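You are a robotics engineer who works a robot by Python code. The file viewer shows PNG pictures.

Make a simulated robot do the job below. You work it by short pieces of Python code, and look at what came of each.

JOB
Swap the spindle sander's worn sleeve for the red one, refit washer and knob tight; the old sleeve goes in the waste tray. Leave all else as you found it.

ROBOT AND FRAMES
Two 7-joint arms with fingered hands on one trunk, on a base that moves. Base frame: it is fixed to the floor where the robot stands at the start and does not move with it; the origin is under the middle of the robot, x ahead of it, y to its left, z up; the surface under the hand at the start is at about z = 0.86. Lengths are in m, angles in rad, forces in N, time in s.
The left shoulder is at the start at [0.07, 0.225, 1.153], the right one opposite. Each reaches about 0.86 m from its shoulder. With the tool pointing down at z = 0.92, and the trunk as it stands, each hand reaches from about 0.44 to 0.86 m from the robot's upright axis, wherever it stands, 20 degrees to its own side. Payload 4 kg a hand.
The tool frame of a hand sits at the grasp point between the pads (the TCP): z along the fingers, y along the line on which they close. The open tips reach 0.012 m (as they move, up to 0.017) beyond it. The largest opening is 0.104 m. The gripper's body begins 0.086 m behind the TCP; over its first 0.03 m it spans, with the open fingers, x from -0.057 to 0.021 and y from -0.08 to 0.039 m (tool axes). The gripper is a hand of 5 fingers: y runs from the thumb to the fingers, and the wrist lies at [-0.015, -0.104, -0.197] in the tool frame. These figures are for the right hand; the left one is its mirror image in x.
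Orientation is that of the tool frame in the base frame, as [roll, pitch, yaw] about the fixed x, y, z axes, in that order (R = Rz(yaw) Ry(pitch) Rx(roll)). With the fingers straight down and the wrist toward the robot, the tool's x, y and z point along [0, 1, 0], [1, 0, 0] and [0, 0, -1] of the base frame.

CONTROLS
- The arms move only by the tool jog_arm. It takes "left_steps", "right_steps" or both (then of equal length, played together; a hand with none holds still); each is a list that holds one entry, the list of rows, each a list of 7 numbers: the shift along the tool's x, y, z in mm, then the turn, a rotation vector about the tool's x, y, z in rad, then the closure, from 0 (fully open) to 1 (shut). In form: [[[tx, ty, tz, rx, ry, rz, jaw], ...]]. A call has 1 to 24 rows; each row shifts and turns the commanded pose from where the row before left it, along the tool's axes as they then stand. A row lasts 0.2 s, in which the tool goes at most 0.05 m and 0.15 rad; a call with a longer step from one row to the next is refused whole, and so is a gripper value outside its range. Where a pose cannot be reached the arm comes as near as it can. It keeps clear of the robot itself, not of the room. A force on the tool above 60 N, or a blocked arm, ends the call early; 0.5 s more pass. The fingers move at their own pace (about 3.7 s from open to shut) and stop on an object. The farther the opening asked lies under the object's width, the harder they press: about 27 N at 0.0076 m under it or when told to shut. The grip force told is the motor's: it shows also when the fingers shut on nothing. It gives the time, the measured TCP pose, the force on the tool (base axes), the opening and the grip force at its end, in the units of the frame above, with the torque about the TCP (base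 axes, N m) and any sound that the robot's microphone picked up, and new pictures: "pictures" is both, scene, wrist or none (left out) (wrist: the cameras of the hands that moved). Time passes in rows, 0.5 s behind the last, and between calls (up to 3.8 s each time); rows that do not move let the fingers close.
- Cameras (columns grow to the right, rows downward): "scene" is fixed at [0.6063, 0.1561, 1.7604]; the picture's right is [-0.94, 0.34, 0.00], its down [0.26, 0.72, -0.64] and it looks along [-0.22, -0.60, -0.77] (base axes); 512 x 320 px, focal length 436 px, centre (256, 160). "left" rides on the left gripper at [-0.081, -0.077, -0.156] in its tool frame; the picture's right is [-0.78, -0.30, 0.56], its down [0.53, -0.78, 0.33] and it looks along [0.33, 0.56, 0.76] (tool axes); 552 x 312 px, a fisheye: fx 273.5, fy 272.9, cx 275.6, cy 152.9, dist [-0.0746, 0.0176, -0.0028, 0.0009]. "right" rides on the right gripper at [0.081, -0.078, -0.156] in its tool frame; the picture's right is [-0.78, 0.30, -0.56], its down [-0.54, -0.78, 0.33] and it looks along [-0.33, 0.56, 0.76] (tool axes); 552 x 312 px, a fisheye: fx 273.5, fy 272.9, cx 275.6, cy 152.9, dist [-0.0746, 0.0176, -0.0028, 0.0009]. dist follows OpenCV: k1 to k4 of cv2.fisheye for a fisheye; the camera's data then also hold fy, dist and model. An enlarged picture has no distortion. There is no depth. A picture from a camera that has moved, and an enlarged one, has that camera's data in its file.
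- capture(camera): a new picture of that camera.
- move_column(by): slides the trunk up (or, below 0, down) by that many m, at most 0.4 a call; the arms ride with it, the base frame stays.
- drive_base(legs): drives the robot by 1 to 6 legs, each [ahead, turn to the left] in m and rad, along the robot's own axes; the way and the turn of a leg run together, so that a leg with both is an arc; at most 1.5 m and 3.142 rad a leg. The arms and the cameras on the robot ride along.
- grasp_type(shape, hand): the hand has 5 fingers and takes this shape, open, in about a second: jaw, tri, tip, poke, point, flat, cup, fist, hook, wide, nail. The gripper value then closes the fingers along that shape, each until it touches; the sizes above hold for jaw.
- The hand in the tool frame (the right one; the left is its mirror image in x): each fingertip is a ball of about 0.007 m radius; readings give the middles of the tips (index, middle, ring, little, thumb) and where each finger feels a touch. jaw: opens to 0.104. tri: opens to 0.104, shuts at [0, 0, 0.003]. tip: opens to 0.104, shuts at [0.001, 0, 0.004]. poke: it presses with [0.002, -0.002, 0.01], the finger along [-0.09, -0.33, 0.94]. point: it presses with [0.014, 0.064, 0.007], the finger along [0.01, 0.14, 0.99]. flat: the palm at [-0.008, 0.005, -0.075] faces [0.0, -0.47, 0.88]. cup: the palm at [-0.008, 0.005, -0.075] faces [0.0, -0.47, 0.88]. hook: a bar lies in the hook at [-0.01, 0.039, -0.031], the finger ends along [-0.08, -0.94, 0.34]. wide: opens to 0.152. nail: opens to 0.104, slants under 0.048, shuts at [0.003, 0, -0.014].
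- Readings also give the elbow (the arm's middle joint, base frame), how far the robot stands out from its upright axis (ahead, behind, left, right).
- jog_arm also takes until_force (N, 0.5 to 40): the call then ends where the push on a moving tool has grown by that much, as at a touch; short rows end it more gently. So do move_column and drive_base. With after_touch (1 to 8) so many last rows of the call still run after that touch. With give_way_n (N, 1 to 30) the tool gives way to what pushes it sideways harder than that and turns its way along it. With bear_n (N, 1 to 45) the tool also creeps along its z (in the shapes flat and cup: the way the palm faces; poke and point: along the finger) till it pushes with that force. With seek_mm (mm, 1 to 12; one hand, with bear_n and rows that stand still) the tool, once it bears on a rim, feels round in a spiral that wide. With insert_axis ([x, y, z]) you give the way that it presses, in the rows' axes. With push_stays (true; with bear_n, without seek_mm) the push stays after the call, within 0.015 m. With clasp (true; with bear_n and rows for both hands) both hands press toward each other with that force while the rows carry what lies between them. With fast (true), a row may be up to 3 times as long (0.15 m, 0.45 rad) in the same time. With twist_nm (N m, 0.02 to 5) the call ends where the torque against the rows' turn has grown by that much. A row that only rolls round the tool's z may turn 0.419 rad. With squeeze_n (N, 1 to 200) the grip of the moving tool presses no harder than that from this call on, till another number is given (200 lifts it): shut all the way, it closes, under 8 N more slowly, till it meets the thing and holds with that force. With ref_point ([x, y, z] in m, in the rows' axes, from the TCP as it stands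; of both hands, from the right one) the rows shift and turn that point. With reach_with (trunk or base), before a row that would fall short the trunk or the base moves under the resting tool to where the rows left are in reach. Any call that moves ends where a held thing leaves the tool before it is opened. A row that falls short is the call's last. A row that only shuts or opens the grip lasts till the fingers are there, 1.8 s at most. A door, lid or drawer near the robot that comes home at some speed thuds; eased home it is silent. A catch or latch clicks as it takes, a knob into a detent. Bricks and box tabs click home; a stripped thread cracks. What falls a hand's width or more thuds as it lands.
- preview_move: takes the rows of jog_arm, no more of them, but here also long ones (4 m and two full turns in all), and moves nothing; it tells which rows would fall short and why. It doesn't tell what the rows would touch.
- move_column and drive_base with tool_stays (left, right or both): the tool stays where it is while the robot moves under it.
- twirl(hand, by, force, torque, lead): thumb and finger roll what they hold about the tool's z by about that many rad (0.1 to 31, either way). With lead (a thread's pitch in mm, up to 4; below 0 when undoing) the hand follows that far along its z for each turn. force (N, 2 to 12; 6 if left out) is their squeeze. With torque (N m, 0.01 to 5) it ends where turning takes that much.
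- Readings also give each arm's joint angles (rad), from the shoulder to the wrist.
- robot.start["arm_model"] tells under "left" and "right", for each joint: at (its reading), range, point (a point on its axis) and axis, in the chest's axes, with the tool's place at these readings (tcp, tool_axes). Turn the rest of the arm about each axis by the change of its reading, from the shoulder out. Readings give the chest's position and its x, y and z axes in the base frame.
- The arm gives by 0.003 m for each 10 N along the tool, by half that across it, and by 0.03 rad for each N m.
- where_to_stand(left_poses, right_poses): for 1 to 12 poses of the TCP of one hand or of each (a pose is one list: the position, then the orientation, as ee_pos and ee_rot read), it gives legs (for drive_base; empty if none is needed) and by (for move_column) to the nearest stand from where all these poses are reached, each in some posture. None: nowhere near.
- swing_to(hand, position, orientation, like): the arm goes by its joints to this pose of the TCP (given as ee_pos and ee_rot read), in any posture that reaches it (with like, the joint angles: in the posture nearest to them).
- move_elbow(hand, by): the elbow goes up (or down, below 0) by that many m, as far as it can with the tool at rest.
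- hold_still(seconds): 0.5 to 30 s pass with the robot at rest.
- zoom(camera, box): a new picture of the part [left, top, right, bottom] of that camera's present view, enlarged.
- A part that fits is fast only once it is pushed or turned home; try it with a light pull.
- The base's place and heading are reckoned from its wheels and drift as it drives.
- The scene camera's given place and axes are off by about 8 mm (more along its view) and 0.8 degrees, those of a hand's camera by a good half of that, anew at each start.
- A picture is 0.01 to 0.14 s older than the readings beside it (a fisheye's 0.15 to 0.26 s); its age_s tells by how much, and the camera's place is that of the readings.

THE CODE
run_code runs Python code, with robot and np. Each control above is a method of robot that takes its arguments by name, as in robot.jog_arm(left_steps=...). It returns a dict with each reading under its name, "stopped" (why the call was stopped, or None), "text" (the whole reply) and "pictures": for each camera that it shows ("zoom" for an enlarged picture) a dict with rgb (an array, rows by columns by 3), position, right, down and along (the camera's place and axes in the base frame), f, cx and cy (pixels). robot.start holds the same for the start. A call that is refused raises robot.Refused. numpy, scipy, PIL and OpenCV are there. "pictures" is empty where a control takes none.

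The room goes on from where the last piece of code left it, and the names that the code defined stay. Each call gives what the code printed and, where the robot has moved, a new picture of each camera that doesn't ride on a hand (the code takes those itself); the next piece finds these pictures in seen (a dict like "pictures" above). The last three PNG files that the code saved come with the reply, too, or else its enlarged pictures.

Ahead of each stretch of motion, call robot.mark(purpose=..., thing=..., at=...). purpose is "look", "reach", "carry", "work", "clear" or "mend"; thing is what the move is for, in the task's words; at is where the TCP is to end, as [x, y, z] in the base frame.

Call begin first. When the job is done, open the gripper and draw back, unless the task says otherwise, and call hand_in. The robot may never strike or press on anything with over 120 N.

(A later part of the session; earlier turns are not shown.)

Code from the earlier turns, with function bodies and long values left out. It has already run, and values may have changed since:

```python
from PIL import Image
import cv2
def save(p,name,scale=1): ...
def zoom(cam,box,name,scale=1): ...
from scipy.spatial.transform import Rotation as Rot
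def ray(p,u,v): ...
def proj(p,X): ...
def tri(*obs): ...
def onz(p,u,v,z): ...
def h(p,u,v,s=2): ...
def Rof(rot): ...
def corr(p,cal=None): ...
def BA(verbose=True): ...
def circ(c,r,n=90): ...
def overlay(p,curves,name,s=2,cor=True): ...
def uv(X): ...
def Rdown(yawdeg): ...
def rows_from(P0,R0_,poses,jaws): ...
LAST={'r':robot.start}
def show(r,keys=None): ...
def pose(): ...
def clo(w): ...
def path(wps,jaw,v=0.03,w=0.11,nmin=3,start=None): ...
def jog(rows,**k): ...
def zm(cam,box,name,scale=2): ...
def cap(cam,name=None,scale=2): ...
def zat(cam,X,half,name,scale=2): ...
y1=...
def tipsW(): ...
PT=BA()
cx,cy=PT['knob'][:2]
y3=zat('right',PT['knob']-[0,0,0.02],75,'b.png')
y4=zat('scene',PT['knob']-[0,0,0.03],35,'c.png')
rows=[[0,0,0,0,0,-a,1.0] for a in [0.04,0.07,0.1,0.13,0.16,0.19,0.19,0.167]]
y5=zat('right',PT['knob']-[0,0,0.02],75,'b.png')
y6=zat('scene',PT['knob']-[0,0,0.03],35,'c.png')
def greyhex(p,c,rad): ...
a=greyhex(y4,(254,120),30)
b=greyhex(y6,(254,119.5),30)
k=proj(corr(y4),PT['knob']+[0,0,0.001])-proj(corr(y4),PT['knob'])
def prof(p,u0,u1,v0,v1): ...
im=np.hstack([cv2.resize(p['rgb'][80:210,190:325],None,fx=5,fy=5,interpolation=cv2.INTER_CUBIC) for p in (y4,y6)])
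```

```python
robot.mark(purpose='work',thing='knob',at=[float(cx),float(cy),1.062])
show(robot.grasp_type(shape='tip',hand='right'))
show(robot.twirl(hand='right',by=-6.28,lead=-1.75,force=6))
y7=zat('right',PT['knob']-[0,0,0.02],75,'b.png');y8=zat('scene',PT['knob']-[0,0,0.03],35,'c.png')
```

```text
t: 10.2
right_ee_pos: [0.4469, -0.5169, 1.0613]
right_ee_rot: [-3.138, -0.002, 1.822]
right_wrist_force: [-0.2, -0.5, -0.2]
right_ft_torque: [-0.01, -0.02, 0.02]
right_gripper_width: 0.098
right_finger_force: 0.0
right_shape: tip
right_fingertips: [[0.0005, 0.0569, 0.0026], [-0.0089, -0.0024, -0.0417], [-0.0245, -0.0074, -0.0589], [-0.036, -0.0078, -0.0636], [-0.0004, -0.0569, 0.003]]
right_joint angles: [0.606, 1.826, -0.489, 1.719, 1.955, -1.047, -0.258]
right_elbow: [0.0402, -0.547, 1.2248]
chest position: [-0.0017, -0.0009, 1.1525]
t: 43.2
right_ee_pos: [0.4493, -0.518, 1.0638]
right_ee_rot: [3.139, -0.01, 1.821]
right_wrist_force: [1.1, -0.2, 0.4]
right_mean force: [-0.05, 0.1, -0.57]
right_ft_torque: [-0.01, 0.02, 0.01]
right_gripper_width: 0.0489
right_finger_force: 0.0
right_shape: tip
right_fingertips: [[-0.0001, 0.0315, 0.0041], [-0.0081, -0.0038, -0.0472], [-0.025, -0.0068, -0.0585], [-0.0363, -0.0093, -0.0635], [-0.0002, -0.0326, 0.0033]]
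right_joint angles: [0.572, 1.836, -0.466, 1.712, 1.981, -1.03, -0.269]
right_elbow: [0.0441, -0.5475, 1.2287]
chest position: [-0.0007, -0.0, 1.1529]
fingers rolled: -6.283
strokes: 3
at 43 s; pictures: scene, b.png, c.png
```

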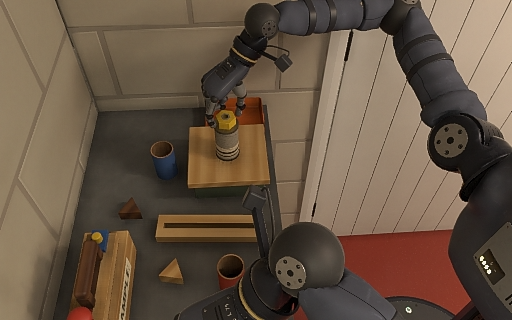

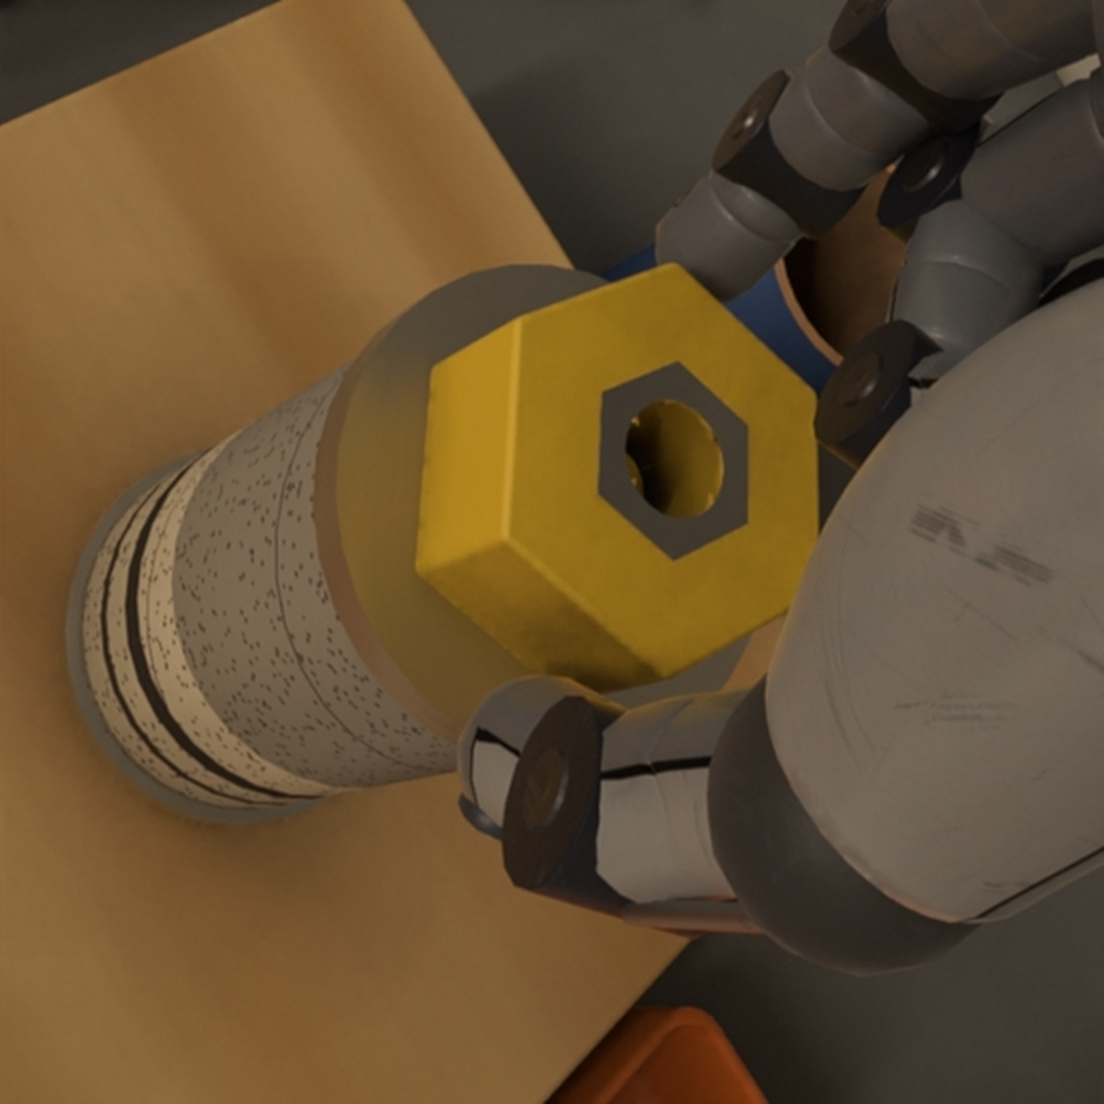

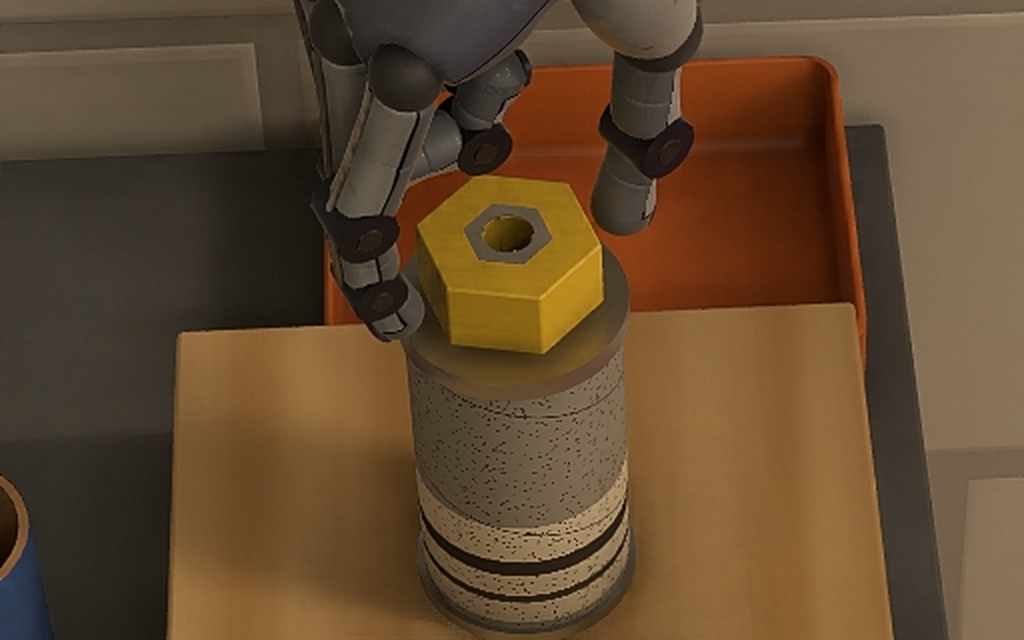

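```python
def hexang(p,pts,z):
    V=np.array([onz(corr(p),*h(p,u,v)[1:],z) for u,v in pts]);c=V.mean(0)
    a=np.arctan2((V-c)[:,1],(V-c)[:,0]);m=np.degrees(np.angle(np.exp(6j*a).sum())/6)
    return c,m
print(hexang(y8,[(470,177),(570,181),(602,243),(541,297),(447,290),(416,228)],1.067))
c_,m_=hexang(y7,[(679,361),(748,424),(748,522),(675,559),(598,492),(602,394)],1.067);print(c_,m_)
print(hexang(y5,[(650,356),(728,405),(742,507),(677,561),(594,510),(581,405)],1.0654))
yaw0=m_ if m_<0 else m_-60
zt=1.0606
def ease(total,n,edge=(0.4,0.8)):
    w=np.ones(n);w[:len(edge)]=edge;w[-len(edge):]=edge[::-1];return w/w.sum()*total
def spin(P1,dyaw,n,jaw,level=True):
    P0,R0_=pose();f=np.cumsum(ease(1,n));y0=np.degrees(LAST['r']['right_ee_rot'][2])
    poses=[(P0+(np.array(P1)-P0)*x,Rot.from_euler('z',np.radians(dyaw*x)).as_matrix()@Rdown(y0)) for x in f]
    rows=rows_from(P0,Rdown(y0),poses,[jaw]*n)
    for r_ in rows: r_[3]=r_[4]=0.0
    return rows
def yaw(): return np.degrees(LAST['r']['right_ee_rot'][2])
rows=spin([cx,cy,zt],yaw0-yaw(),8,clo(0.056));print(np.array(rows))
print(robot.preview_move(right_steps=[rows+[[0,0,0,0,0,-a,1] for a in ease(np.pi,12)]])['text'])
```

```text
(array([ 0.4501, -0.5172,  1.067 ]), np.float64(-24.78478014412589))
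[ 0.4499 -0.5172  1.067 ] -26.06507490423065
(array([ 0.4504, -0.5165,  1.0654]), np.float64(-15.385249996268062))
[[-0.0038  0.0343  0.2     0.      0.      0.1422  0.4615]
 [ 0.0023  0.069   0.4     0.      0.      0.2845  0.4615]
 [ 0.0269  0.0819  0.5     0.      0.      0.3556  0.4615]
 [ 0.0538  0.0674  0.5     0.      0.      0.3556  0.4615]
 [ 0.0739  0.0445  0.5     0.      0.      0.3556  0.4615]
 [ 0.0847  0.016   0.5     0.      0.      0.3556  0.4615]
 [ 0.068  -0.0116  0.4     0.      0.      0.2845  0.4615]
 [ 0.031  -0.0151  0.2     0.      0.      0.1422  0.4615]]
every row is in reach
right fingertips at the last pose, as now bent (base frame): [[0.464, -0.488, 1.055], [0.455, -0.524, 1.106], [0.469, -0.535, 1.116], [0.478, -0.541, 1.121], [0.436, -0.546, 1.055]]
at 43 s; pictures: scene
```

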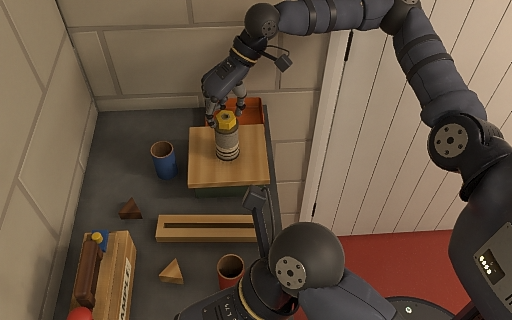

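```python
cx,cy=0.4500,-0.5175
robot.mark(purpose='work',thing='knob',at=[cx,cy,zt])
LAST['r']=robot.grasp_type(shape='tri',hand='right');print(pose()[0])
def brief(r):
    LAST['r']=r
    extra=[l for l in r['text'].split('\n') if not l.startswith(('left_','right_','right joints','chest','stands','robot x','trunk','t:'))]
    print('t',r['t'],'P',r['right_ee_pos'],'rot',r['right_ee_rot'],'F',r.get('right_mean force',r['right_wrist_force']),'T',r['right_ft_torque'],'w',r['right_gripper_width'],'g',r['right_finger_force'],'stop',r['stopped'],extra)
    if 'right_touch' in r: print('   touch',r['right_touch'])
    return r
def jb(rows,**k): return brief(robot.jog_arm(right_steps=[rows],**k))
jb(spin([cx,cy,zt],yaw0-yaw(),8,clo(0.056)))
y9=zat('right',PT['knob']-[0,0,0.02],75,'b.png')
```

```text
[ 0.4465 -0.5168  1.0645]
t 46.8 P [0.4537, -0.5162, 1.0581] rot [-3.134, -0.001, -0.449] F [-0.5, 0.4, 0.1] T [0.02, 0.01, -0.01] w 0.0568 g 0.0 stop None []
at 47 s; pictures: scene, b.png
```

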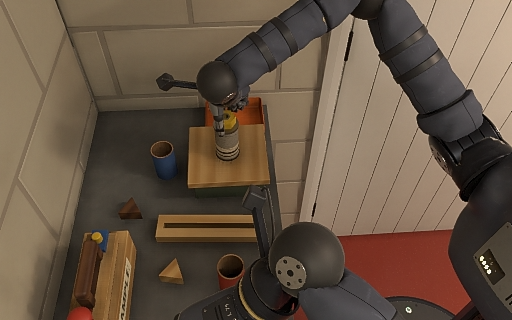

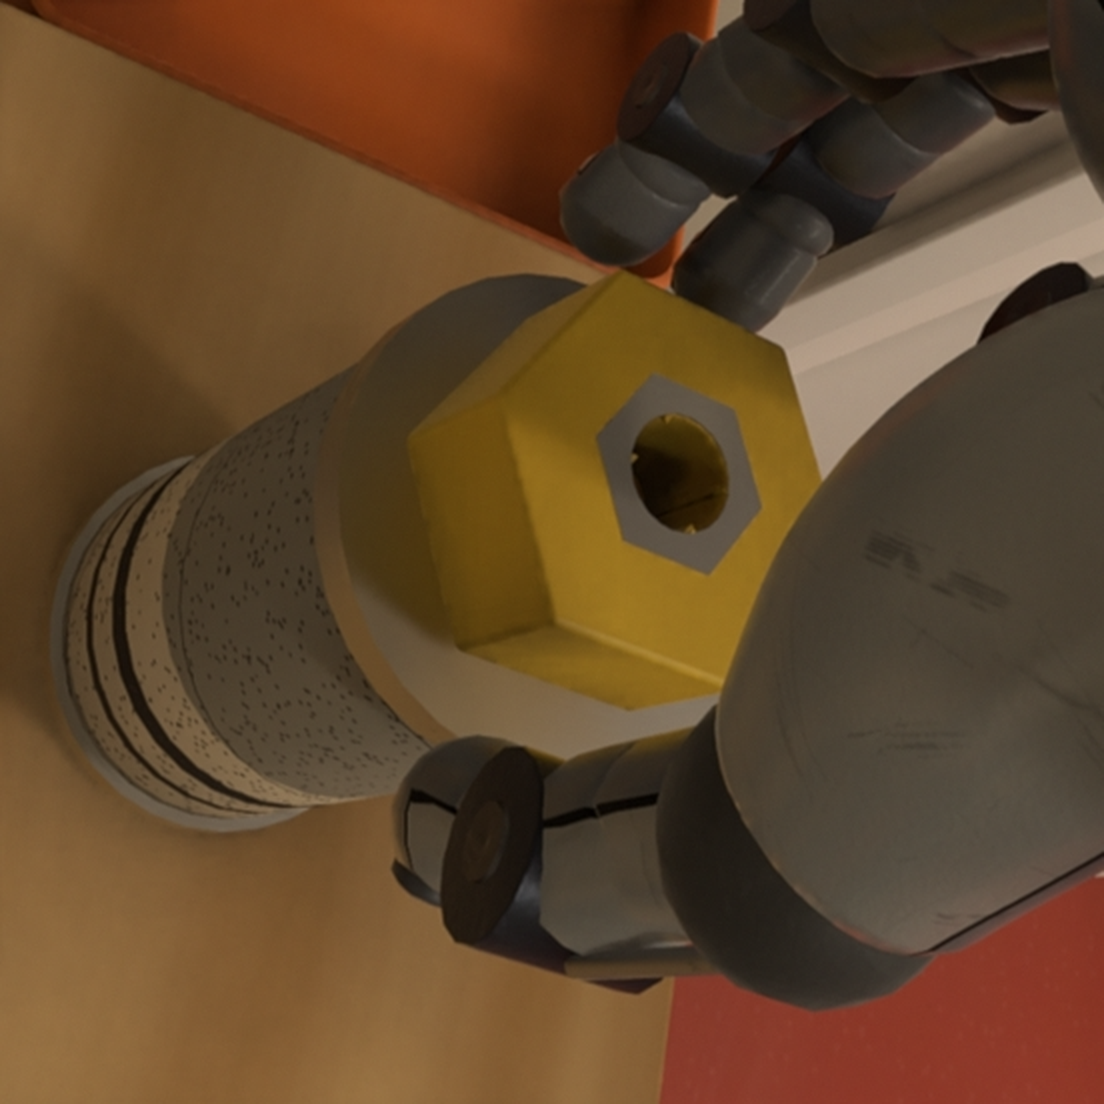

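```python
print(hexang(y9,[(651,373),(734,407),(762,505),(708,574),(622,541),(597,437)],1.067))
def insert_hex(p,Xc):
    """grey insert on the yellow knob: centre and corner angle on the plane z=Xc[2]"""
    q=corr(p);n=160;s_=0.0002
    g=np.array([[Xc[0]+(i-n/2)*s_,Xc[1]+(j-n/2)*s_,Xc[2]] for i,j in [(0,0),(n,0),(n,n),(0,n)]])
    Hm=cv2.getPerspectiveTransform(np.float32([proj(q,X) for X in g]),np.float32([(0,0),(n,0),(n,n),(0,n)]))
    w=cv2.warpPerspective(p['rgb'],Hm,(n,n)).astype(float)
    m=((w[...,2]/(w[...,0]+1))>0.5).astype(np.uint8)
    cs,_=cv2.findContours(m,cv2.RETR_EXTERNAL,cv2.CHAIN_APPROX_NONE);c=cv2.convexHull(max(cs,key=cv2.contourArea))
    mm=np.zeros_like(m);cv2.fillConvexPoly(mm,c,1);yy,xx=np.nonzero(mm);x0,y0=xx.mean(),yy.mean()
    zc=(xx-x0)+1j*(yy-y0);ang=np.degrees(np.angle((zc**6).sum())/6)
    return np.array([Xc[0]+(x0-n/2)*s_,Xc[1]+(y0-n/2)*s_,Xc[2]]),ang,np.sqrt(mm.sum()*s_**2/(1.5*np.sqrt(3)))
for p,z in [(y1,1.065),(y3,1.065),(y5,1.0654),(y7,1.067),(y9,1.067)]: print(insert_hex(p,[cx,cy,z]))
y9=zat('right',PT['knob']-[0,0,0.02],75,'b.png',1);print(insert_hex(y9,[cx,cy,1.067]))
y10=zat('scene',PT['knob']-[0,0,0.03],35,'c.png')
```

```text
(array([ 0.4493, -0.518 ,  1.067 ]), np.float64(-15.561124557779275))
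(array([ 0.4501, -0.5181,  1.065 ]), np.float64(-14.841126404749344), np.float64(0.010850496158846768))
(array([ 0.4507, -0.5177,  1.065 ]), np.float64(-14.723710000727445), np.float64(0.010914866171711954))
(array([ 0.4503, -0.5164,  1.0654]), np.float64(-15.610856158037251), np.float64(0.010839849020418717))
(array([ 0.4498, -0.5172,  1.067 ]), np.float64(-26.392562916694057), np.float64(0.010828480533787665))
(array([ 0.4492, -0.5179,  1.067 ]), np.float64(-16.13324507148624), np.float64(0.010892273927728475))
(array([ 0.4492, -0.5179,  1.067 ]), np.float64(-16.090580723759444), np.float64(0.010890153501908884))
at 47 s; pictures: b.png, c.png
```

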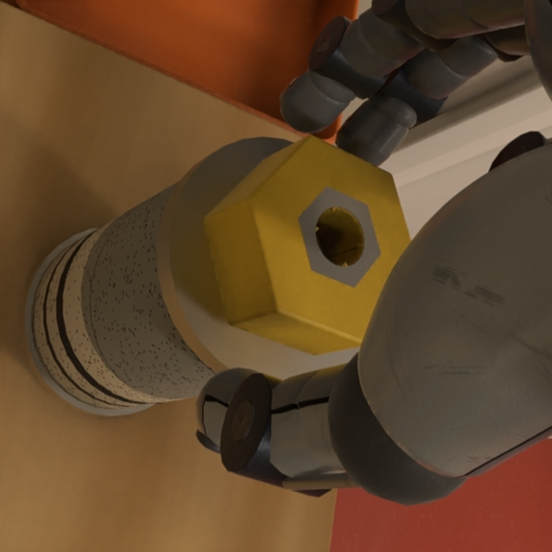

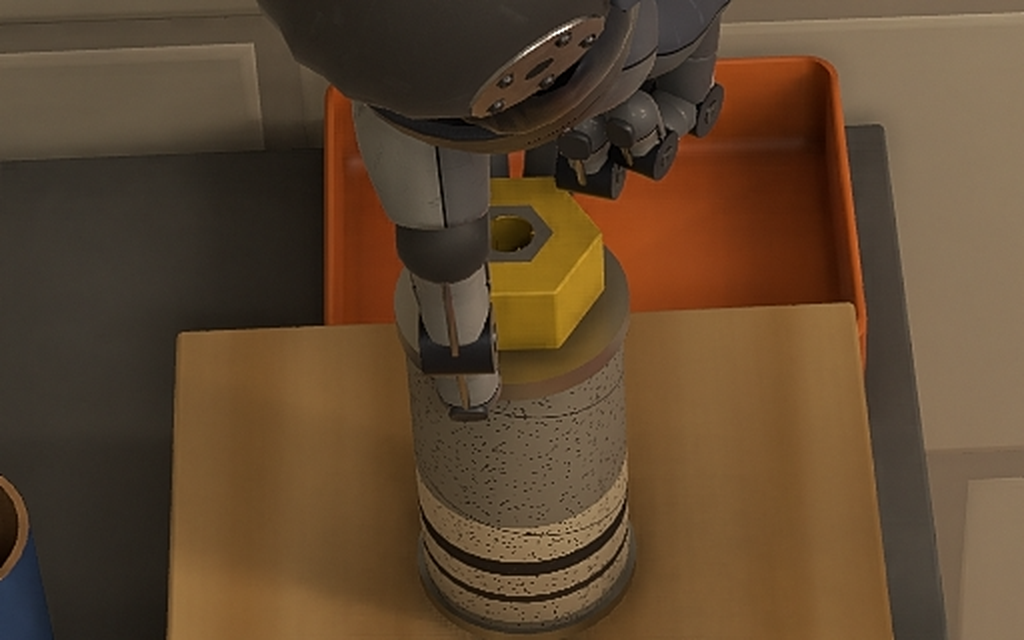

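```python
cx,cy=0.4497,-0.5176
def stroke(zt,yaw0,ang,rise,n=12,**k):
    P0,R0_=pose()
    rows=rows_from(P0,R0_,[((P0+np.array([cx,cy,zt]))/2,Rdown((yaw0+yaw())/2)),(np.array([cx,cy,zt]),Rdown(yaw0))],[1.0,1.0])
    rows+=[[0,0,0,0,0,0,1.0]]
    rows+=[[0,0,float(-rise*a),0,0,float(-ang*a),1.0] for a in ease(1,n)]
    rows+=[[0,0,0,0,0,0,1.0]]*2
    pv=robot.preview_move(right_steps=[rows]);assert 'every row is in reach' in pv['text'],pv['text']
    return jb(rows,**k)
stroke(zt,-16,np.pi,2.0)
y9=zat('right',PT['knob']-[0,0,0.02],75,'b.png',1);print(insert_hex(y9,[cx,cy,1.0677]))
y10=zat('scene',PT['knob']-[0,0,0.03],35,'c.png')
```

```text
t 50.3 P [0.4481, -0.5167, 1.0609] rot [-3.14, 0.004, 2.865] F [-5.12, 1.74, -2.44] T [0.05, 0.01, -0.05] w 0.0277 g 27.2 stop None []
   touch [[0.007, 0.0186, 0.0039], [-0.0077, 0.0189, 0.0032], None, None, [0.0004, -0.0214, 0.0028]]
(array([ 0.4503, -0.5153,  1.0677]), np.float64(22.79360953743268), np.float64(0.010866801510023612))
at 50 s; pictures: scene, b.png, c.png
```

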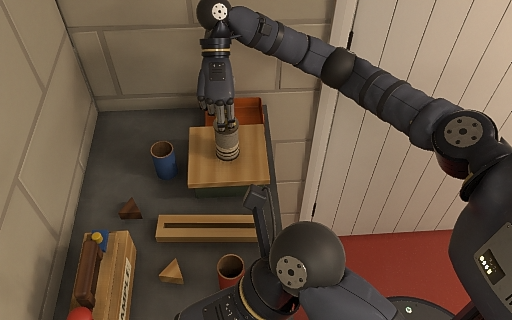

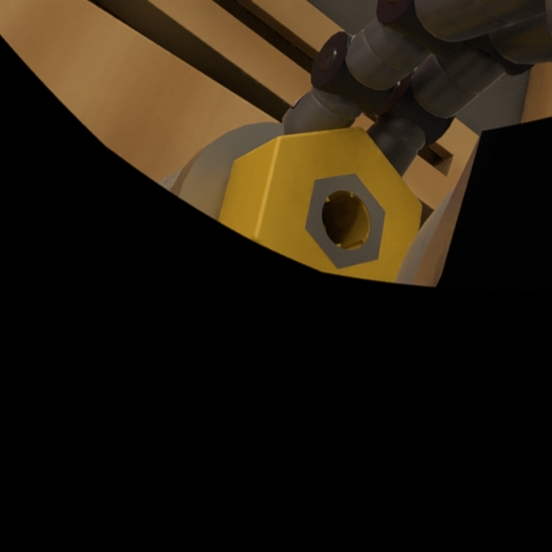

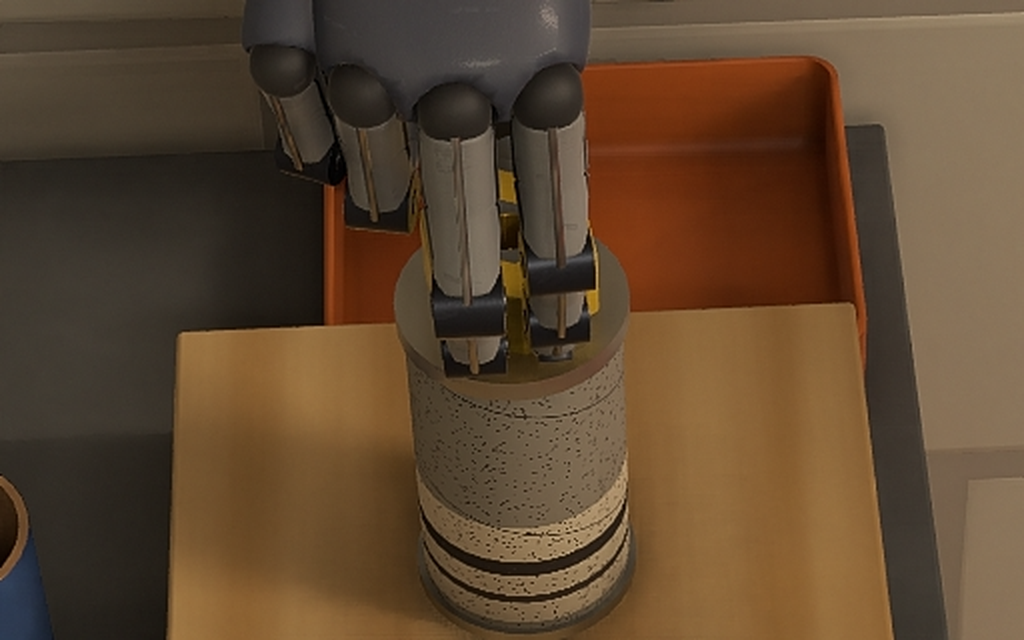

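```python
def stroke(zt,yaw0,ang,rise,n=12,**k):
    P0,R0_=pose()
    rows=rows_from(P0,R0_,[(np.array([cx,cy,zt]),Rdown(yaw0))],[clo(0.048)])
    rows+=[[0,0,0,0,0,0,1.0]]
    rows+=[[0,0,float(-rise*a),0,0,float(-ang*a),1.0] for a in ease(1,n)]
    rows+=[[0,0,0,0,0,0,1.0]]*2
    pv=robot.preview_move(right_steps=[rows]);assert 'every row is in reach' in pv['text'],pv['text']
    return jb(rows,**k)
def windback(ang,drop,n=10):
    rows=[[0,0,0,0,0,0,clo(0.058)]]+[[0,0,float(drop*a),0,0,float(ang*a),clo(0.058)] for a in ease(1,n)]
    pv=robot.preview_move(right_steps=[rows]);assert 'every row is in reach' in pv['text'],pv['text']
    return jb(rows)
def knob_now(z,name='b.png'):
    p=zat('right',np.array([cx,cy,z-0.02]),75,name,1);r=insert_hex(p,[cx,cy,z]);print('   knob',r);return r
def near(a,ref): return ref+((a-ref+30)%60-30)
zt+=0.0007
windback(np.radians(yaw()+37.2),1.3,n=11)
c_,a_,_=knob_now(1.0677,'a.png')
stroke(zt,near(a_,yaw()),np.radians(170),2.0)
c_,a_,_=knob_now(1.0684)
y10=zat('scene',PT['knob']-[0,0,0.03],35,'c.png')
```

```text
t 54.6 P [0.4498, -0.5177, 1.0618] rot [-3.139, 0.004, -0.659] F [0.0, -0.3, 0.7] T [-0.03, 0.02, -0.04] w 0.0582 g 0.1 stop None []
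   knob (array([ 0.4496, -0.5166,  1.0677]), np.float64(22.747431518686373), np.float64(0.011091866090181337))
t 58.9 P [0.4498, -0.5175, 1.0617] rot [3.137, -0.003, 2.325] F [2.61, 1.99, -2.62] T [0.0, -0.06, -0.02] w 0.0301 g 27.2 stop None []
   touch [[0.0094, 0.0189, 0.0037], [-0.0088, 0.0191, 0.0043], None, None, [0.0005, -0.0213, 0.003]]
   knob (array([ 0.4503, -0.5177,  1.0684]), np.float64(11.844816226123614), np.float64(0.010879545173740604))
at 59 s; pictures: scene, a.png, b.png, c.png
```

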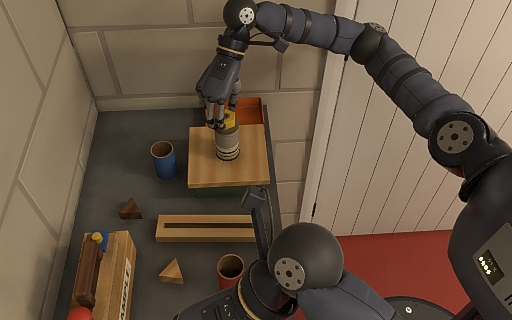

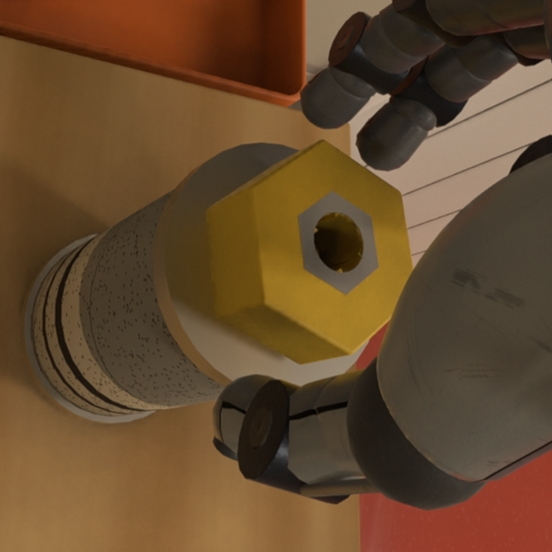

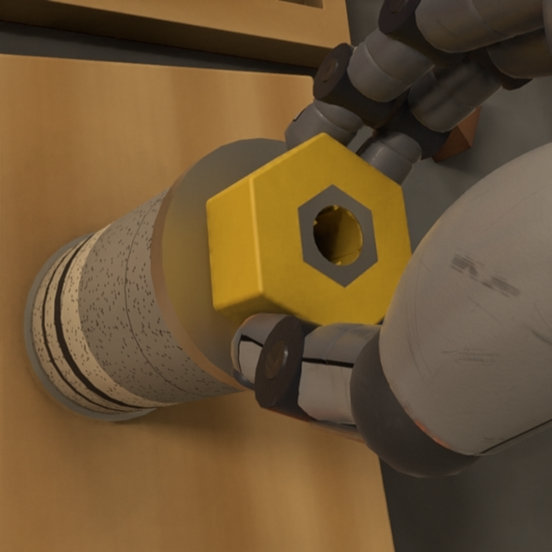

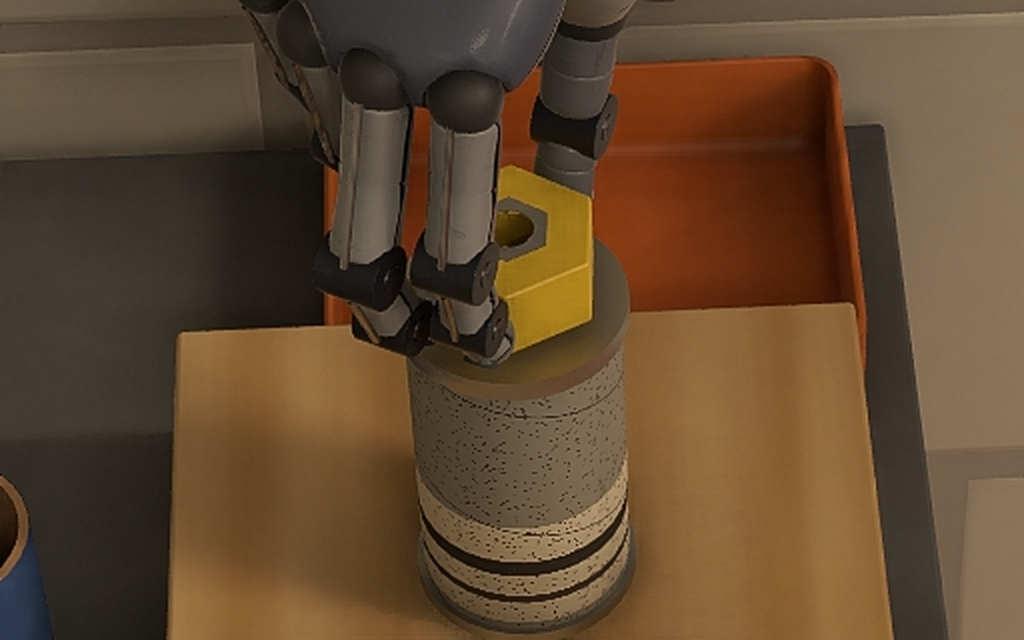

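```python
turned=748
for i in range(3):
    zt+=0.00075
    windback(np.pi,1.4,n=11)
    c_,a_,_=knob_now(zt+0.0064,'a.png')
    if np.hypot(c_[0]-cx,c_[1]-cy)>0.003: break
    r=stroke(zt,near(a_,yaw()),np.pi,2.2);turned+=180
    c_,a_,_=knob_now(zt+0.0071)
    print(turned,zt)
    if r['right_mean force'][2]>-1.5: break
y10=zat('scene',PT['knob']-[0,0,0.03],35,'c.png')
```

```text
t 63.6 P [0.4477, -0.5186, 1.0634] rot [3.139, 0.001, -0.827] F [-0.7, 0.3, -0.4] T [-0.02, 0.0, 0.01] w 0.0584 g 0.1 stop None []
   knob (array([ 0.4469, -0.5166,  1.0684]), np.float64(12.623154170830805), np.float64(0.011215408090990111))
t 67.8 P [0.4495, -0.5165, 1.062] rot [3.14, 0.004, 2.324] F [-7.69, 3.9, -2.31] T [-0.03, 0.03, -0.05] w 0.0282 g 27.4 stop None []
   touch [[0.0085, 0.0185, 0.0037], [-0.0077, 0.018, 0.0038], None, None, [0.0004, -0.0221, 0.0027]]
   knob (array([ 0.4504, -0.5163,  1.0692]), np.float64(11.481124477501533), np.float64(0.010898632729901445))
928 1.06205
t 71.9 P [0.4505, -0.517, 1.0617] rot [-3.139, 0.0, -0.824] F [-0.2, 0.6, 0.1] T [0.01, 0.01, -0.02] w 0.0586 g 0.0 stop None []
   knob (array([ 0.4484, -0.5179,  1.0692]), np.float64(12.149889126202268), np.float64(0.011130663491656933))
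t 76.6 P [0.4493, -0.5163, 1.0639] rot [3.14, 0.005, 2.319] F [-6.96, 3.06, -1.32] T [-0.05, 0.03, -0.02] w 0.0301 g 26.5 stop None []
   touch [[0.0096, 0.0183, 0.0046], [-0.0088, 0.0173, 0.0047], None, None, [0.0019, -0.0208, 0.0028]]
   knob (array([ 0.4501, -0.5166,  1.0699]), np.float64(10.070481272679045), np.float64(0.010924735587046463))
1108 1.0628
at 77 s; pictures: scene, a.png, b.png, c.png
```

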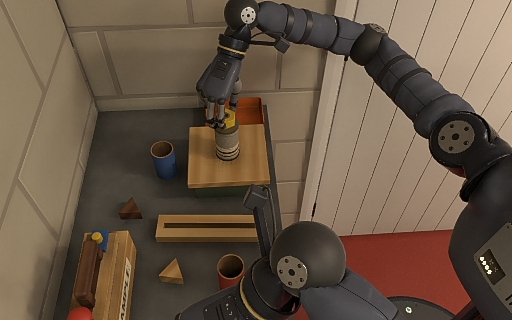

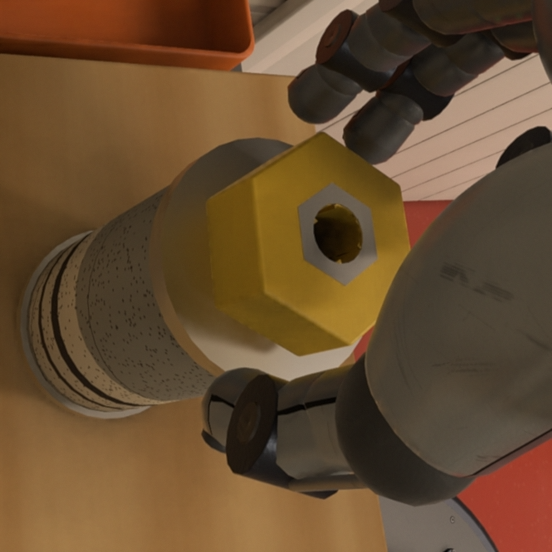

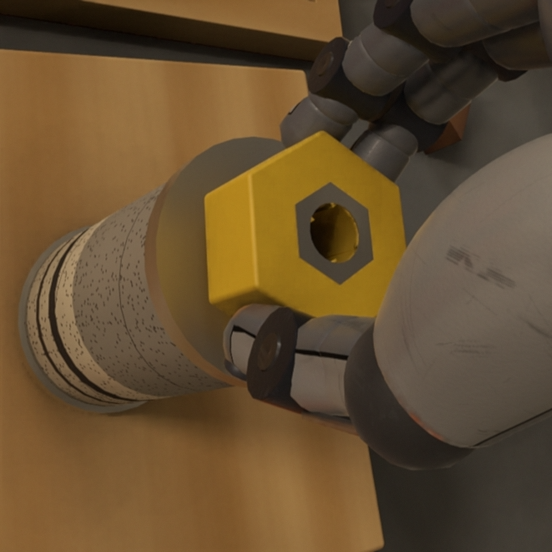

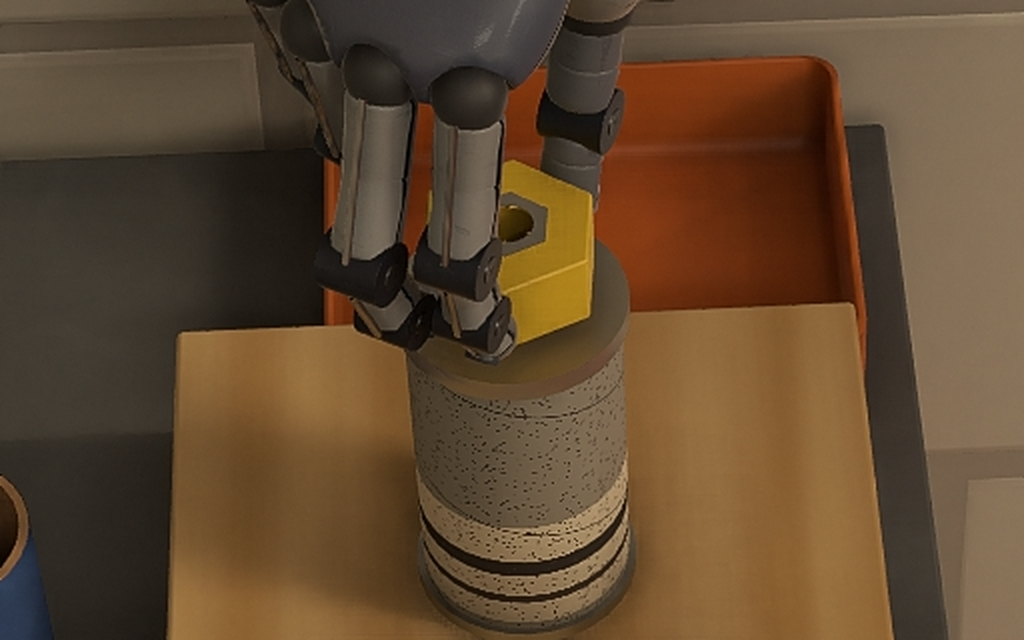

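```python
def wrows(ds,jaw):
    R=pose()[1];return [[float(x) for x in R.T@np.array(d,float)]+[0,0,0,jaw] for d in ds]
jb(wrows([[-1.0,0.4,1.0],[0,0,1.0],[0,0,0],[0,0,0],[0,0,0]],1.0))
y10=zat('scene',PT['knob']-[0,0,0.03],35,'c.png')
```

```text
t 77.7 P [0.4488, -0.5161, 1.064] rot [3.14, 0.005, 2.319] F [-5.97, 3.54, -2.0] T [-0.01, 0.03, -0.05] w 0.0299 g 27.2 stop None []
   touch [[0.0093, 0.019, 0.0039], [-0.0088, 0.0193, 0.0037], None, None, [0.0017, -0.0208, 0.0023]]
at 78 s; pictures: scene, c.png
```

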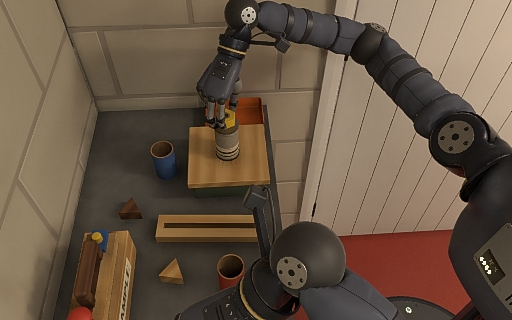

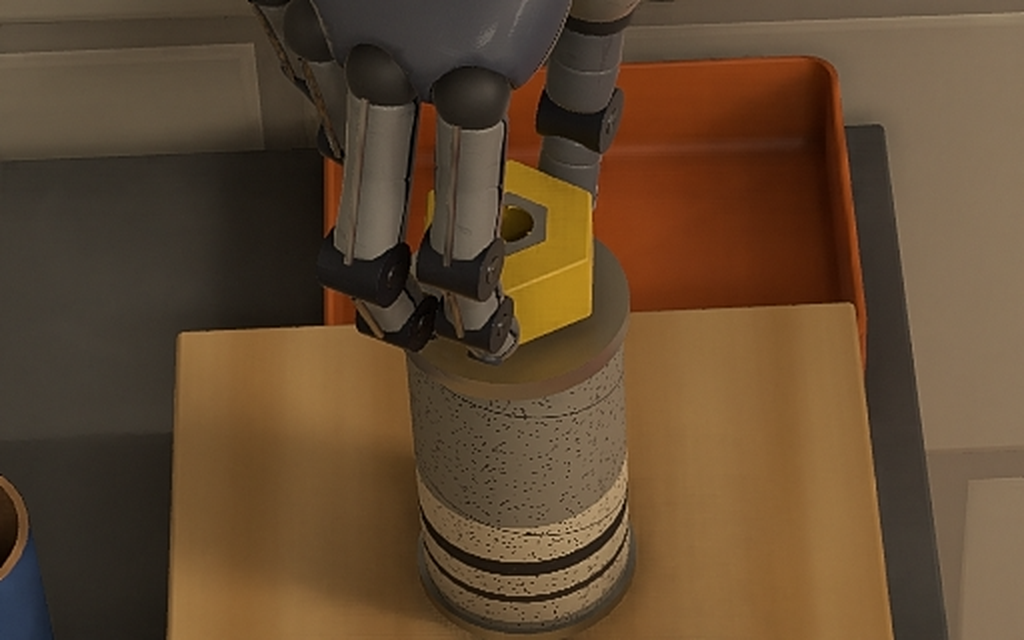

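```python
jb(wrows([[-1.5,0.9,1.0],[-0.5,0.3,1.0],[0,0,1.0],[0,0,0],[0,0,0],[0,0,0]],1.0))
y10=zat('scene',PT['knob']-[0,0,0.03],35,'c.png')
```

```text
t 79.0 P [0.4474, -0.5161, 1.0641] rot [3.137, 0.003, 2.319] F [-3.69, 2.78, -6.85] T [0.07, -0.05, -0.04] w 0.0296 g 27.0 stop None []
   touch [[0.008, 0.0189, 0.0034], [-0.0094, 0.019, 0.0043], None, None, [-0.0008, -0.0206, 0.0032]]
at 79 s; pictures: scene, c.png
```

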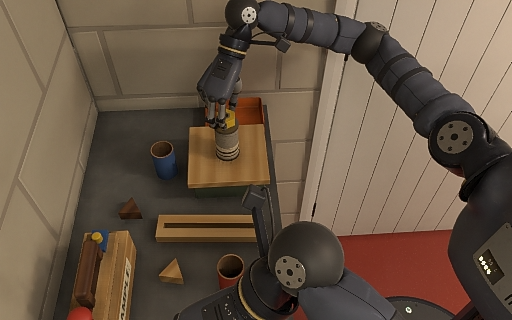

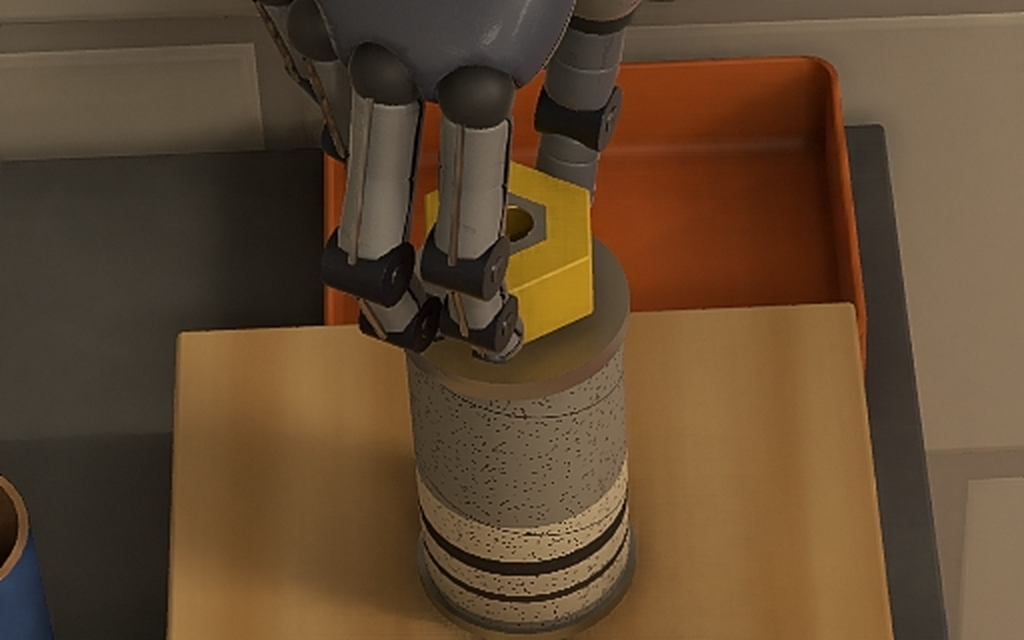

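```python
def windback(ang,drop,n=10,off=(0,0)):
    P0,R0_=pose();f=np.cumsum(ease(1,n));d=np.array([off[0],off[1],-drop])/1000
    poses=[(P0+d*min(1,3*x),R0_@Rot.from_euler('z',ang*x).as_matrix()) for x in f]
    rows=[[0,0,0,0,0,0,clo(0.058)]]+rows_from(P0,R0_,poses,[clo(0.058)]*n)
    for r_ in rows: r_[3]=r_[4]=0.0
    pv=robot.preview_move(right_steps=[rows]);assert 'every row is in reach' in pv['text'],pv['text']
    return jb(rows)
zt=1.0586+0.0054
windback(np.pi,5.3,n=11,off=(2,-1.2))
c_,a_,_=knob_now(zt+0.0064,'a.png')
assert np.hypot(c_[0]-cx,c_[1]-cy)<0.004
r=stroke(zt,near(a_,yaw()),np.pi,3.2);turned+=180
c_,a_,_=knob_now(zt+0.0073)
y10=zat('scene',PT['knob']-[0,0,0.03],35,'c.png')
```

```text
t 83.6 P [0.4503, -0.5186, 1.0653] rot [3.137, -0.001, -0.837] F [0.0, -1.0, 0.1] T [-0.03, -0.02, -0.02] w 0.0582 g 0.1 stop None []
   knob (array([ 0.4466, -0.518 ,  1.0704]), np.float64(14.900130622000168), np.float64(0.0112352954058013))
t 87.9 P [0.4505, -0.5188, 1.0651] rot [3.135, -0.004, 2.362] F [1.5, -2.12, -1.2] T [-0.07, -0.02, 0.0] w 0.0299 g 27.7 stop None []
   touch [[0.0079, 0.0192, 0.0039], [-0.0079, 0.0188, 0.0041], None, None, [-0.0001, -0.021, 0.0027]]
   knob (array([ 0.4485, -0.5164,  1.0713]), np.float64(15.224059006511876), np.float64(0.010747848243228051))
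at 88 s; pictures: scene, a.png, b.png, c.png
```

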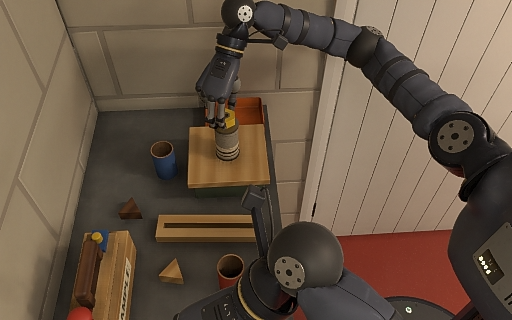

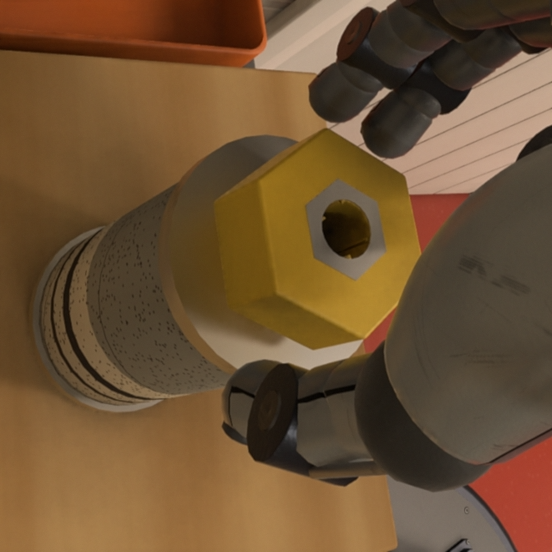

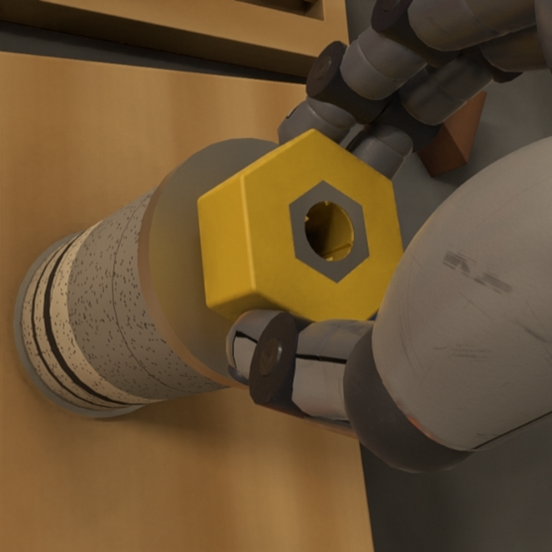

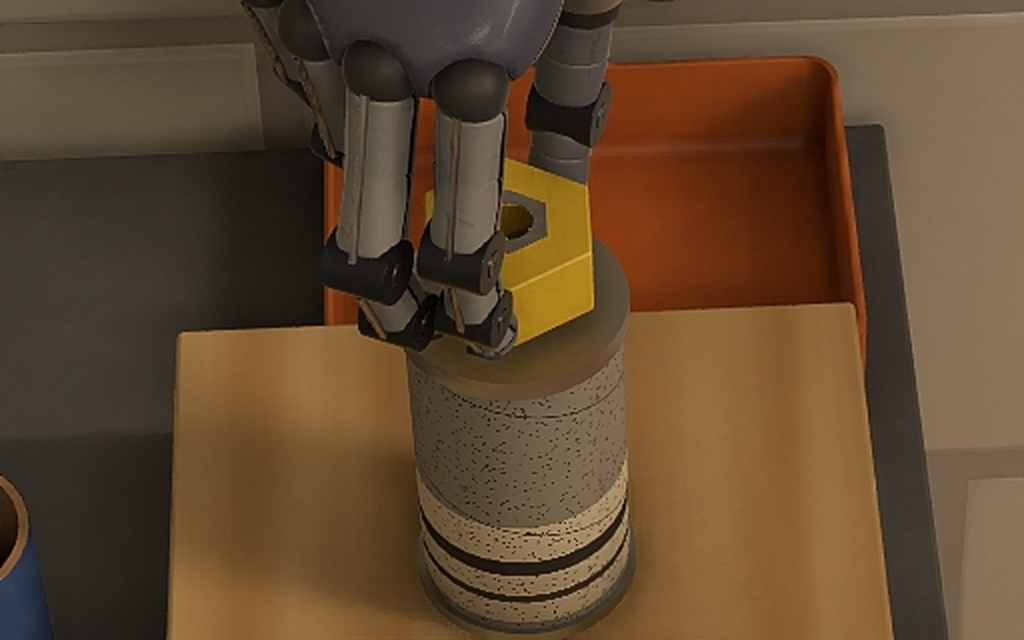

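```python
jb(wrows([[0,0,1.2]]*4+[[0,0,2.5]]*4,1.0),until_force=4)
y10=zat('scene',PT['knob']-[0,0,0.03],35,'c.png')
```

```text
t 89.3 P [0.4503, -0.519, 1.0651] rot [3.134, -0.004, 2.36] F [3.1, -0.6, -1.2] T [-0.01, 0.04, -0.01] w 0.0297 g 27.3 stop stopped in row 4 (right hand): the force on the tool changed by as much as was asked; the commanded pose now lies on the row's line, as far along as the tool got ["stopped in row 4 (right hand): the force on the tool changed by as much as was asked; the commanded pose now lies on the row's line, as far along as the tool got"]
   touch [[0.0081, 0.0198, 0.0045], [-0.0082, 0.0202, 0.0032], None, None, [-0.0003, -0.0203, 0.0033]]
at 89 s; pictures: scene, c.png
```

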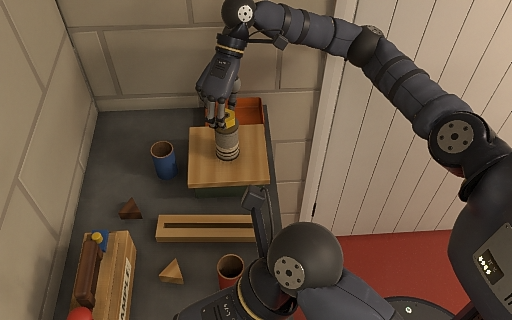

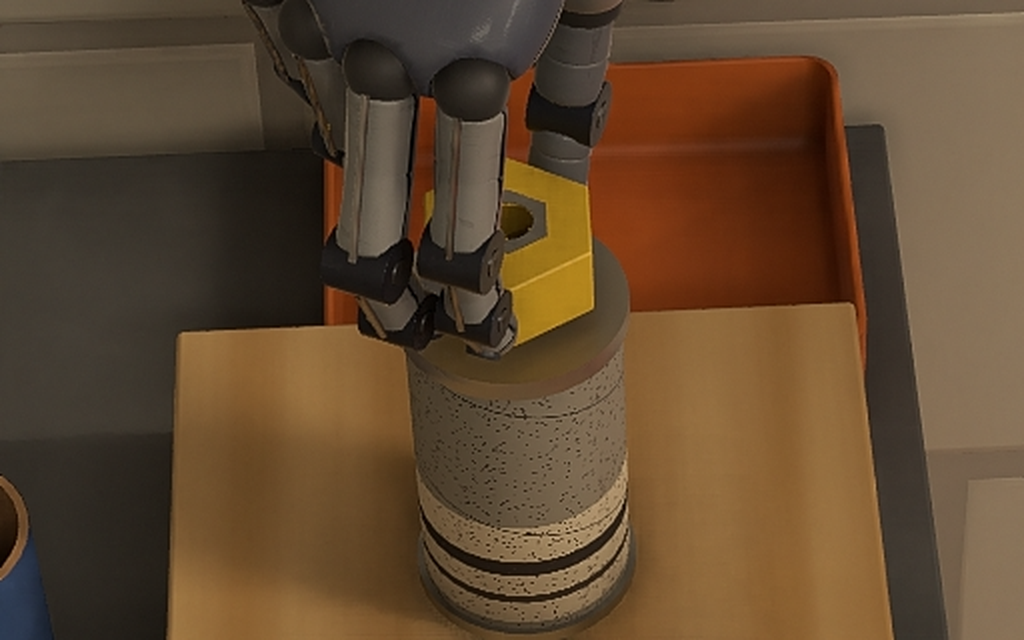

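```python
zt=1.0586+0.0064
windback(np.pi,0.8,n=11)
c_,a_,_=knob_now(zt+0.0064,'a.png')
assert np.hypot(c_[0]-cx,c_[1]-cy)<0.004
r=stroke(zt,near(a_,yaw()),np.radians(178),5.0);turned+=178
c_,a_,_=knob_now(zt+0.0073)
y10=zat('scene',PT['knob']-[0,0,0.03],35,'c.png')
```

```text
t 93.0 P [0.4486, -0.517, 1.0654] rot [-3.132, -0.002, -0.79] F [0.5, -0.1, -0.4] T [0.02, 0.01, 0.0] w 0.0593 g 0.0 stop None []
   knob (array([ 0.4493, -0.5172,  1.0714]), np.float64(14.375234227100309), np.float64(0.011038297006775033))
t 97.5 P [0.4503, -0.5166, 1.0707] rot [-3.139, 0.0, 2.318] F [-0.03, -0.15, -0.69] T [-0.01, -0.01, -0.03] w 0.0284 g 27.1 stop None []
   touch [[0.0089, 0.0188, 0.0042], [-0.0087, 0.0188, 0.0046], None, None, [0.0004, -0.0215, 0.002]]
   knob (array([ 0.4525, -0.5182,  1.0723]), np.float64(13.453976120519455), np.float64(0.011086312520630451))
at 97 s; pictures: scene, a.png, b.png, c.png
```

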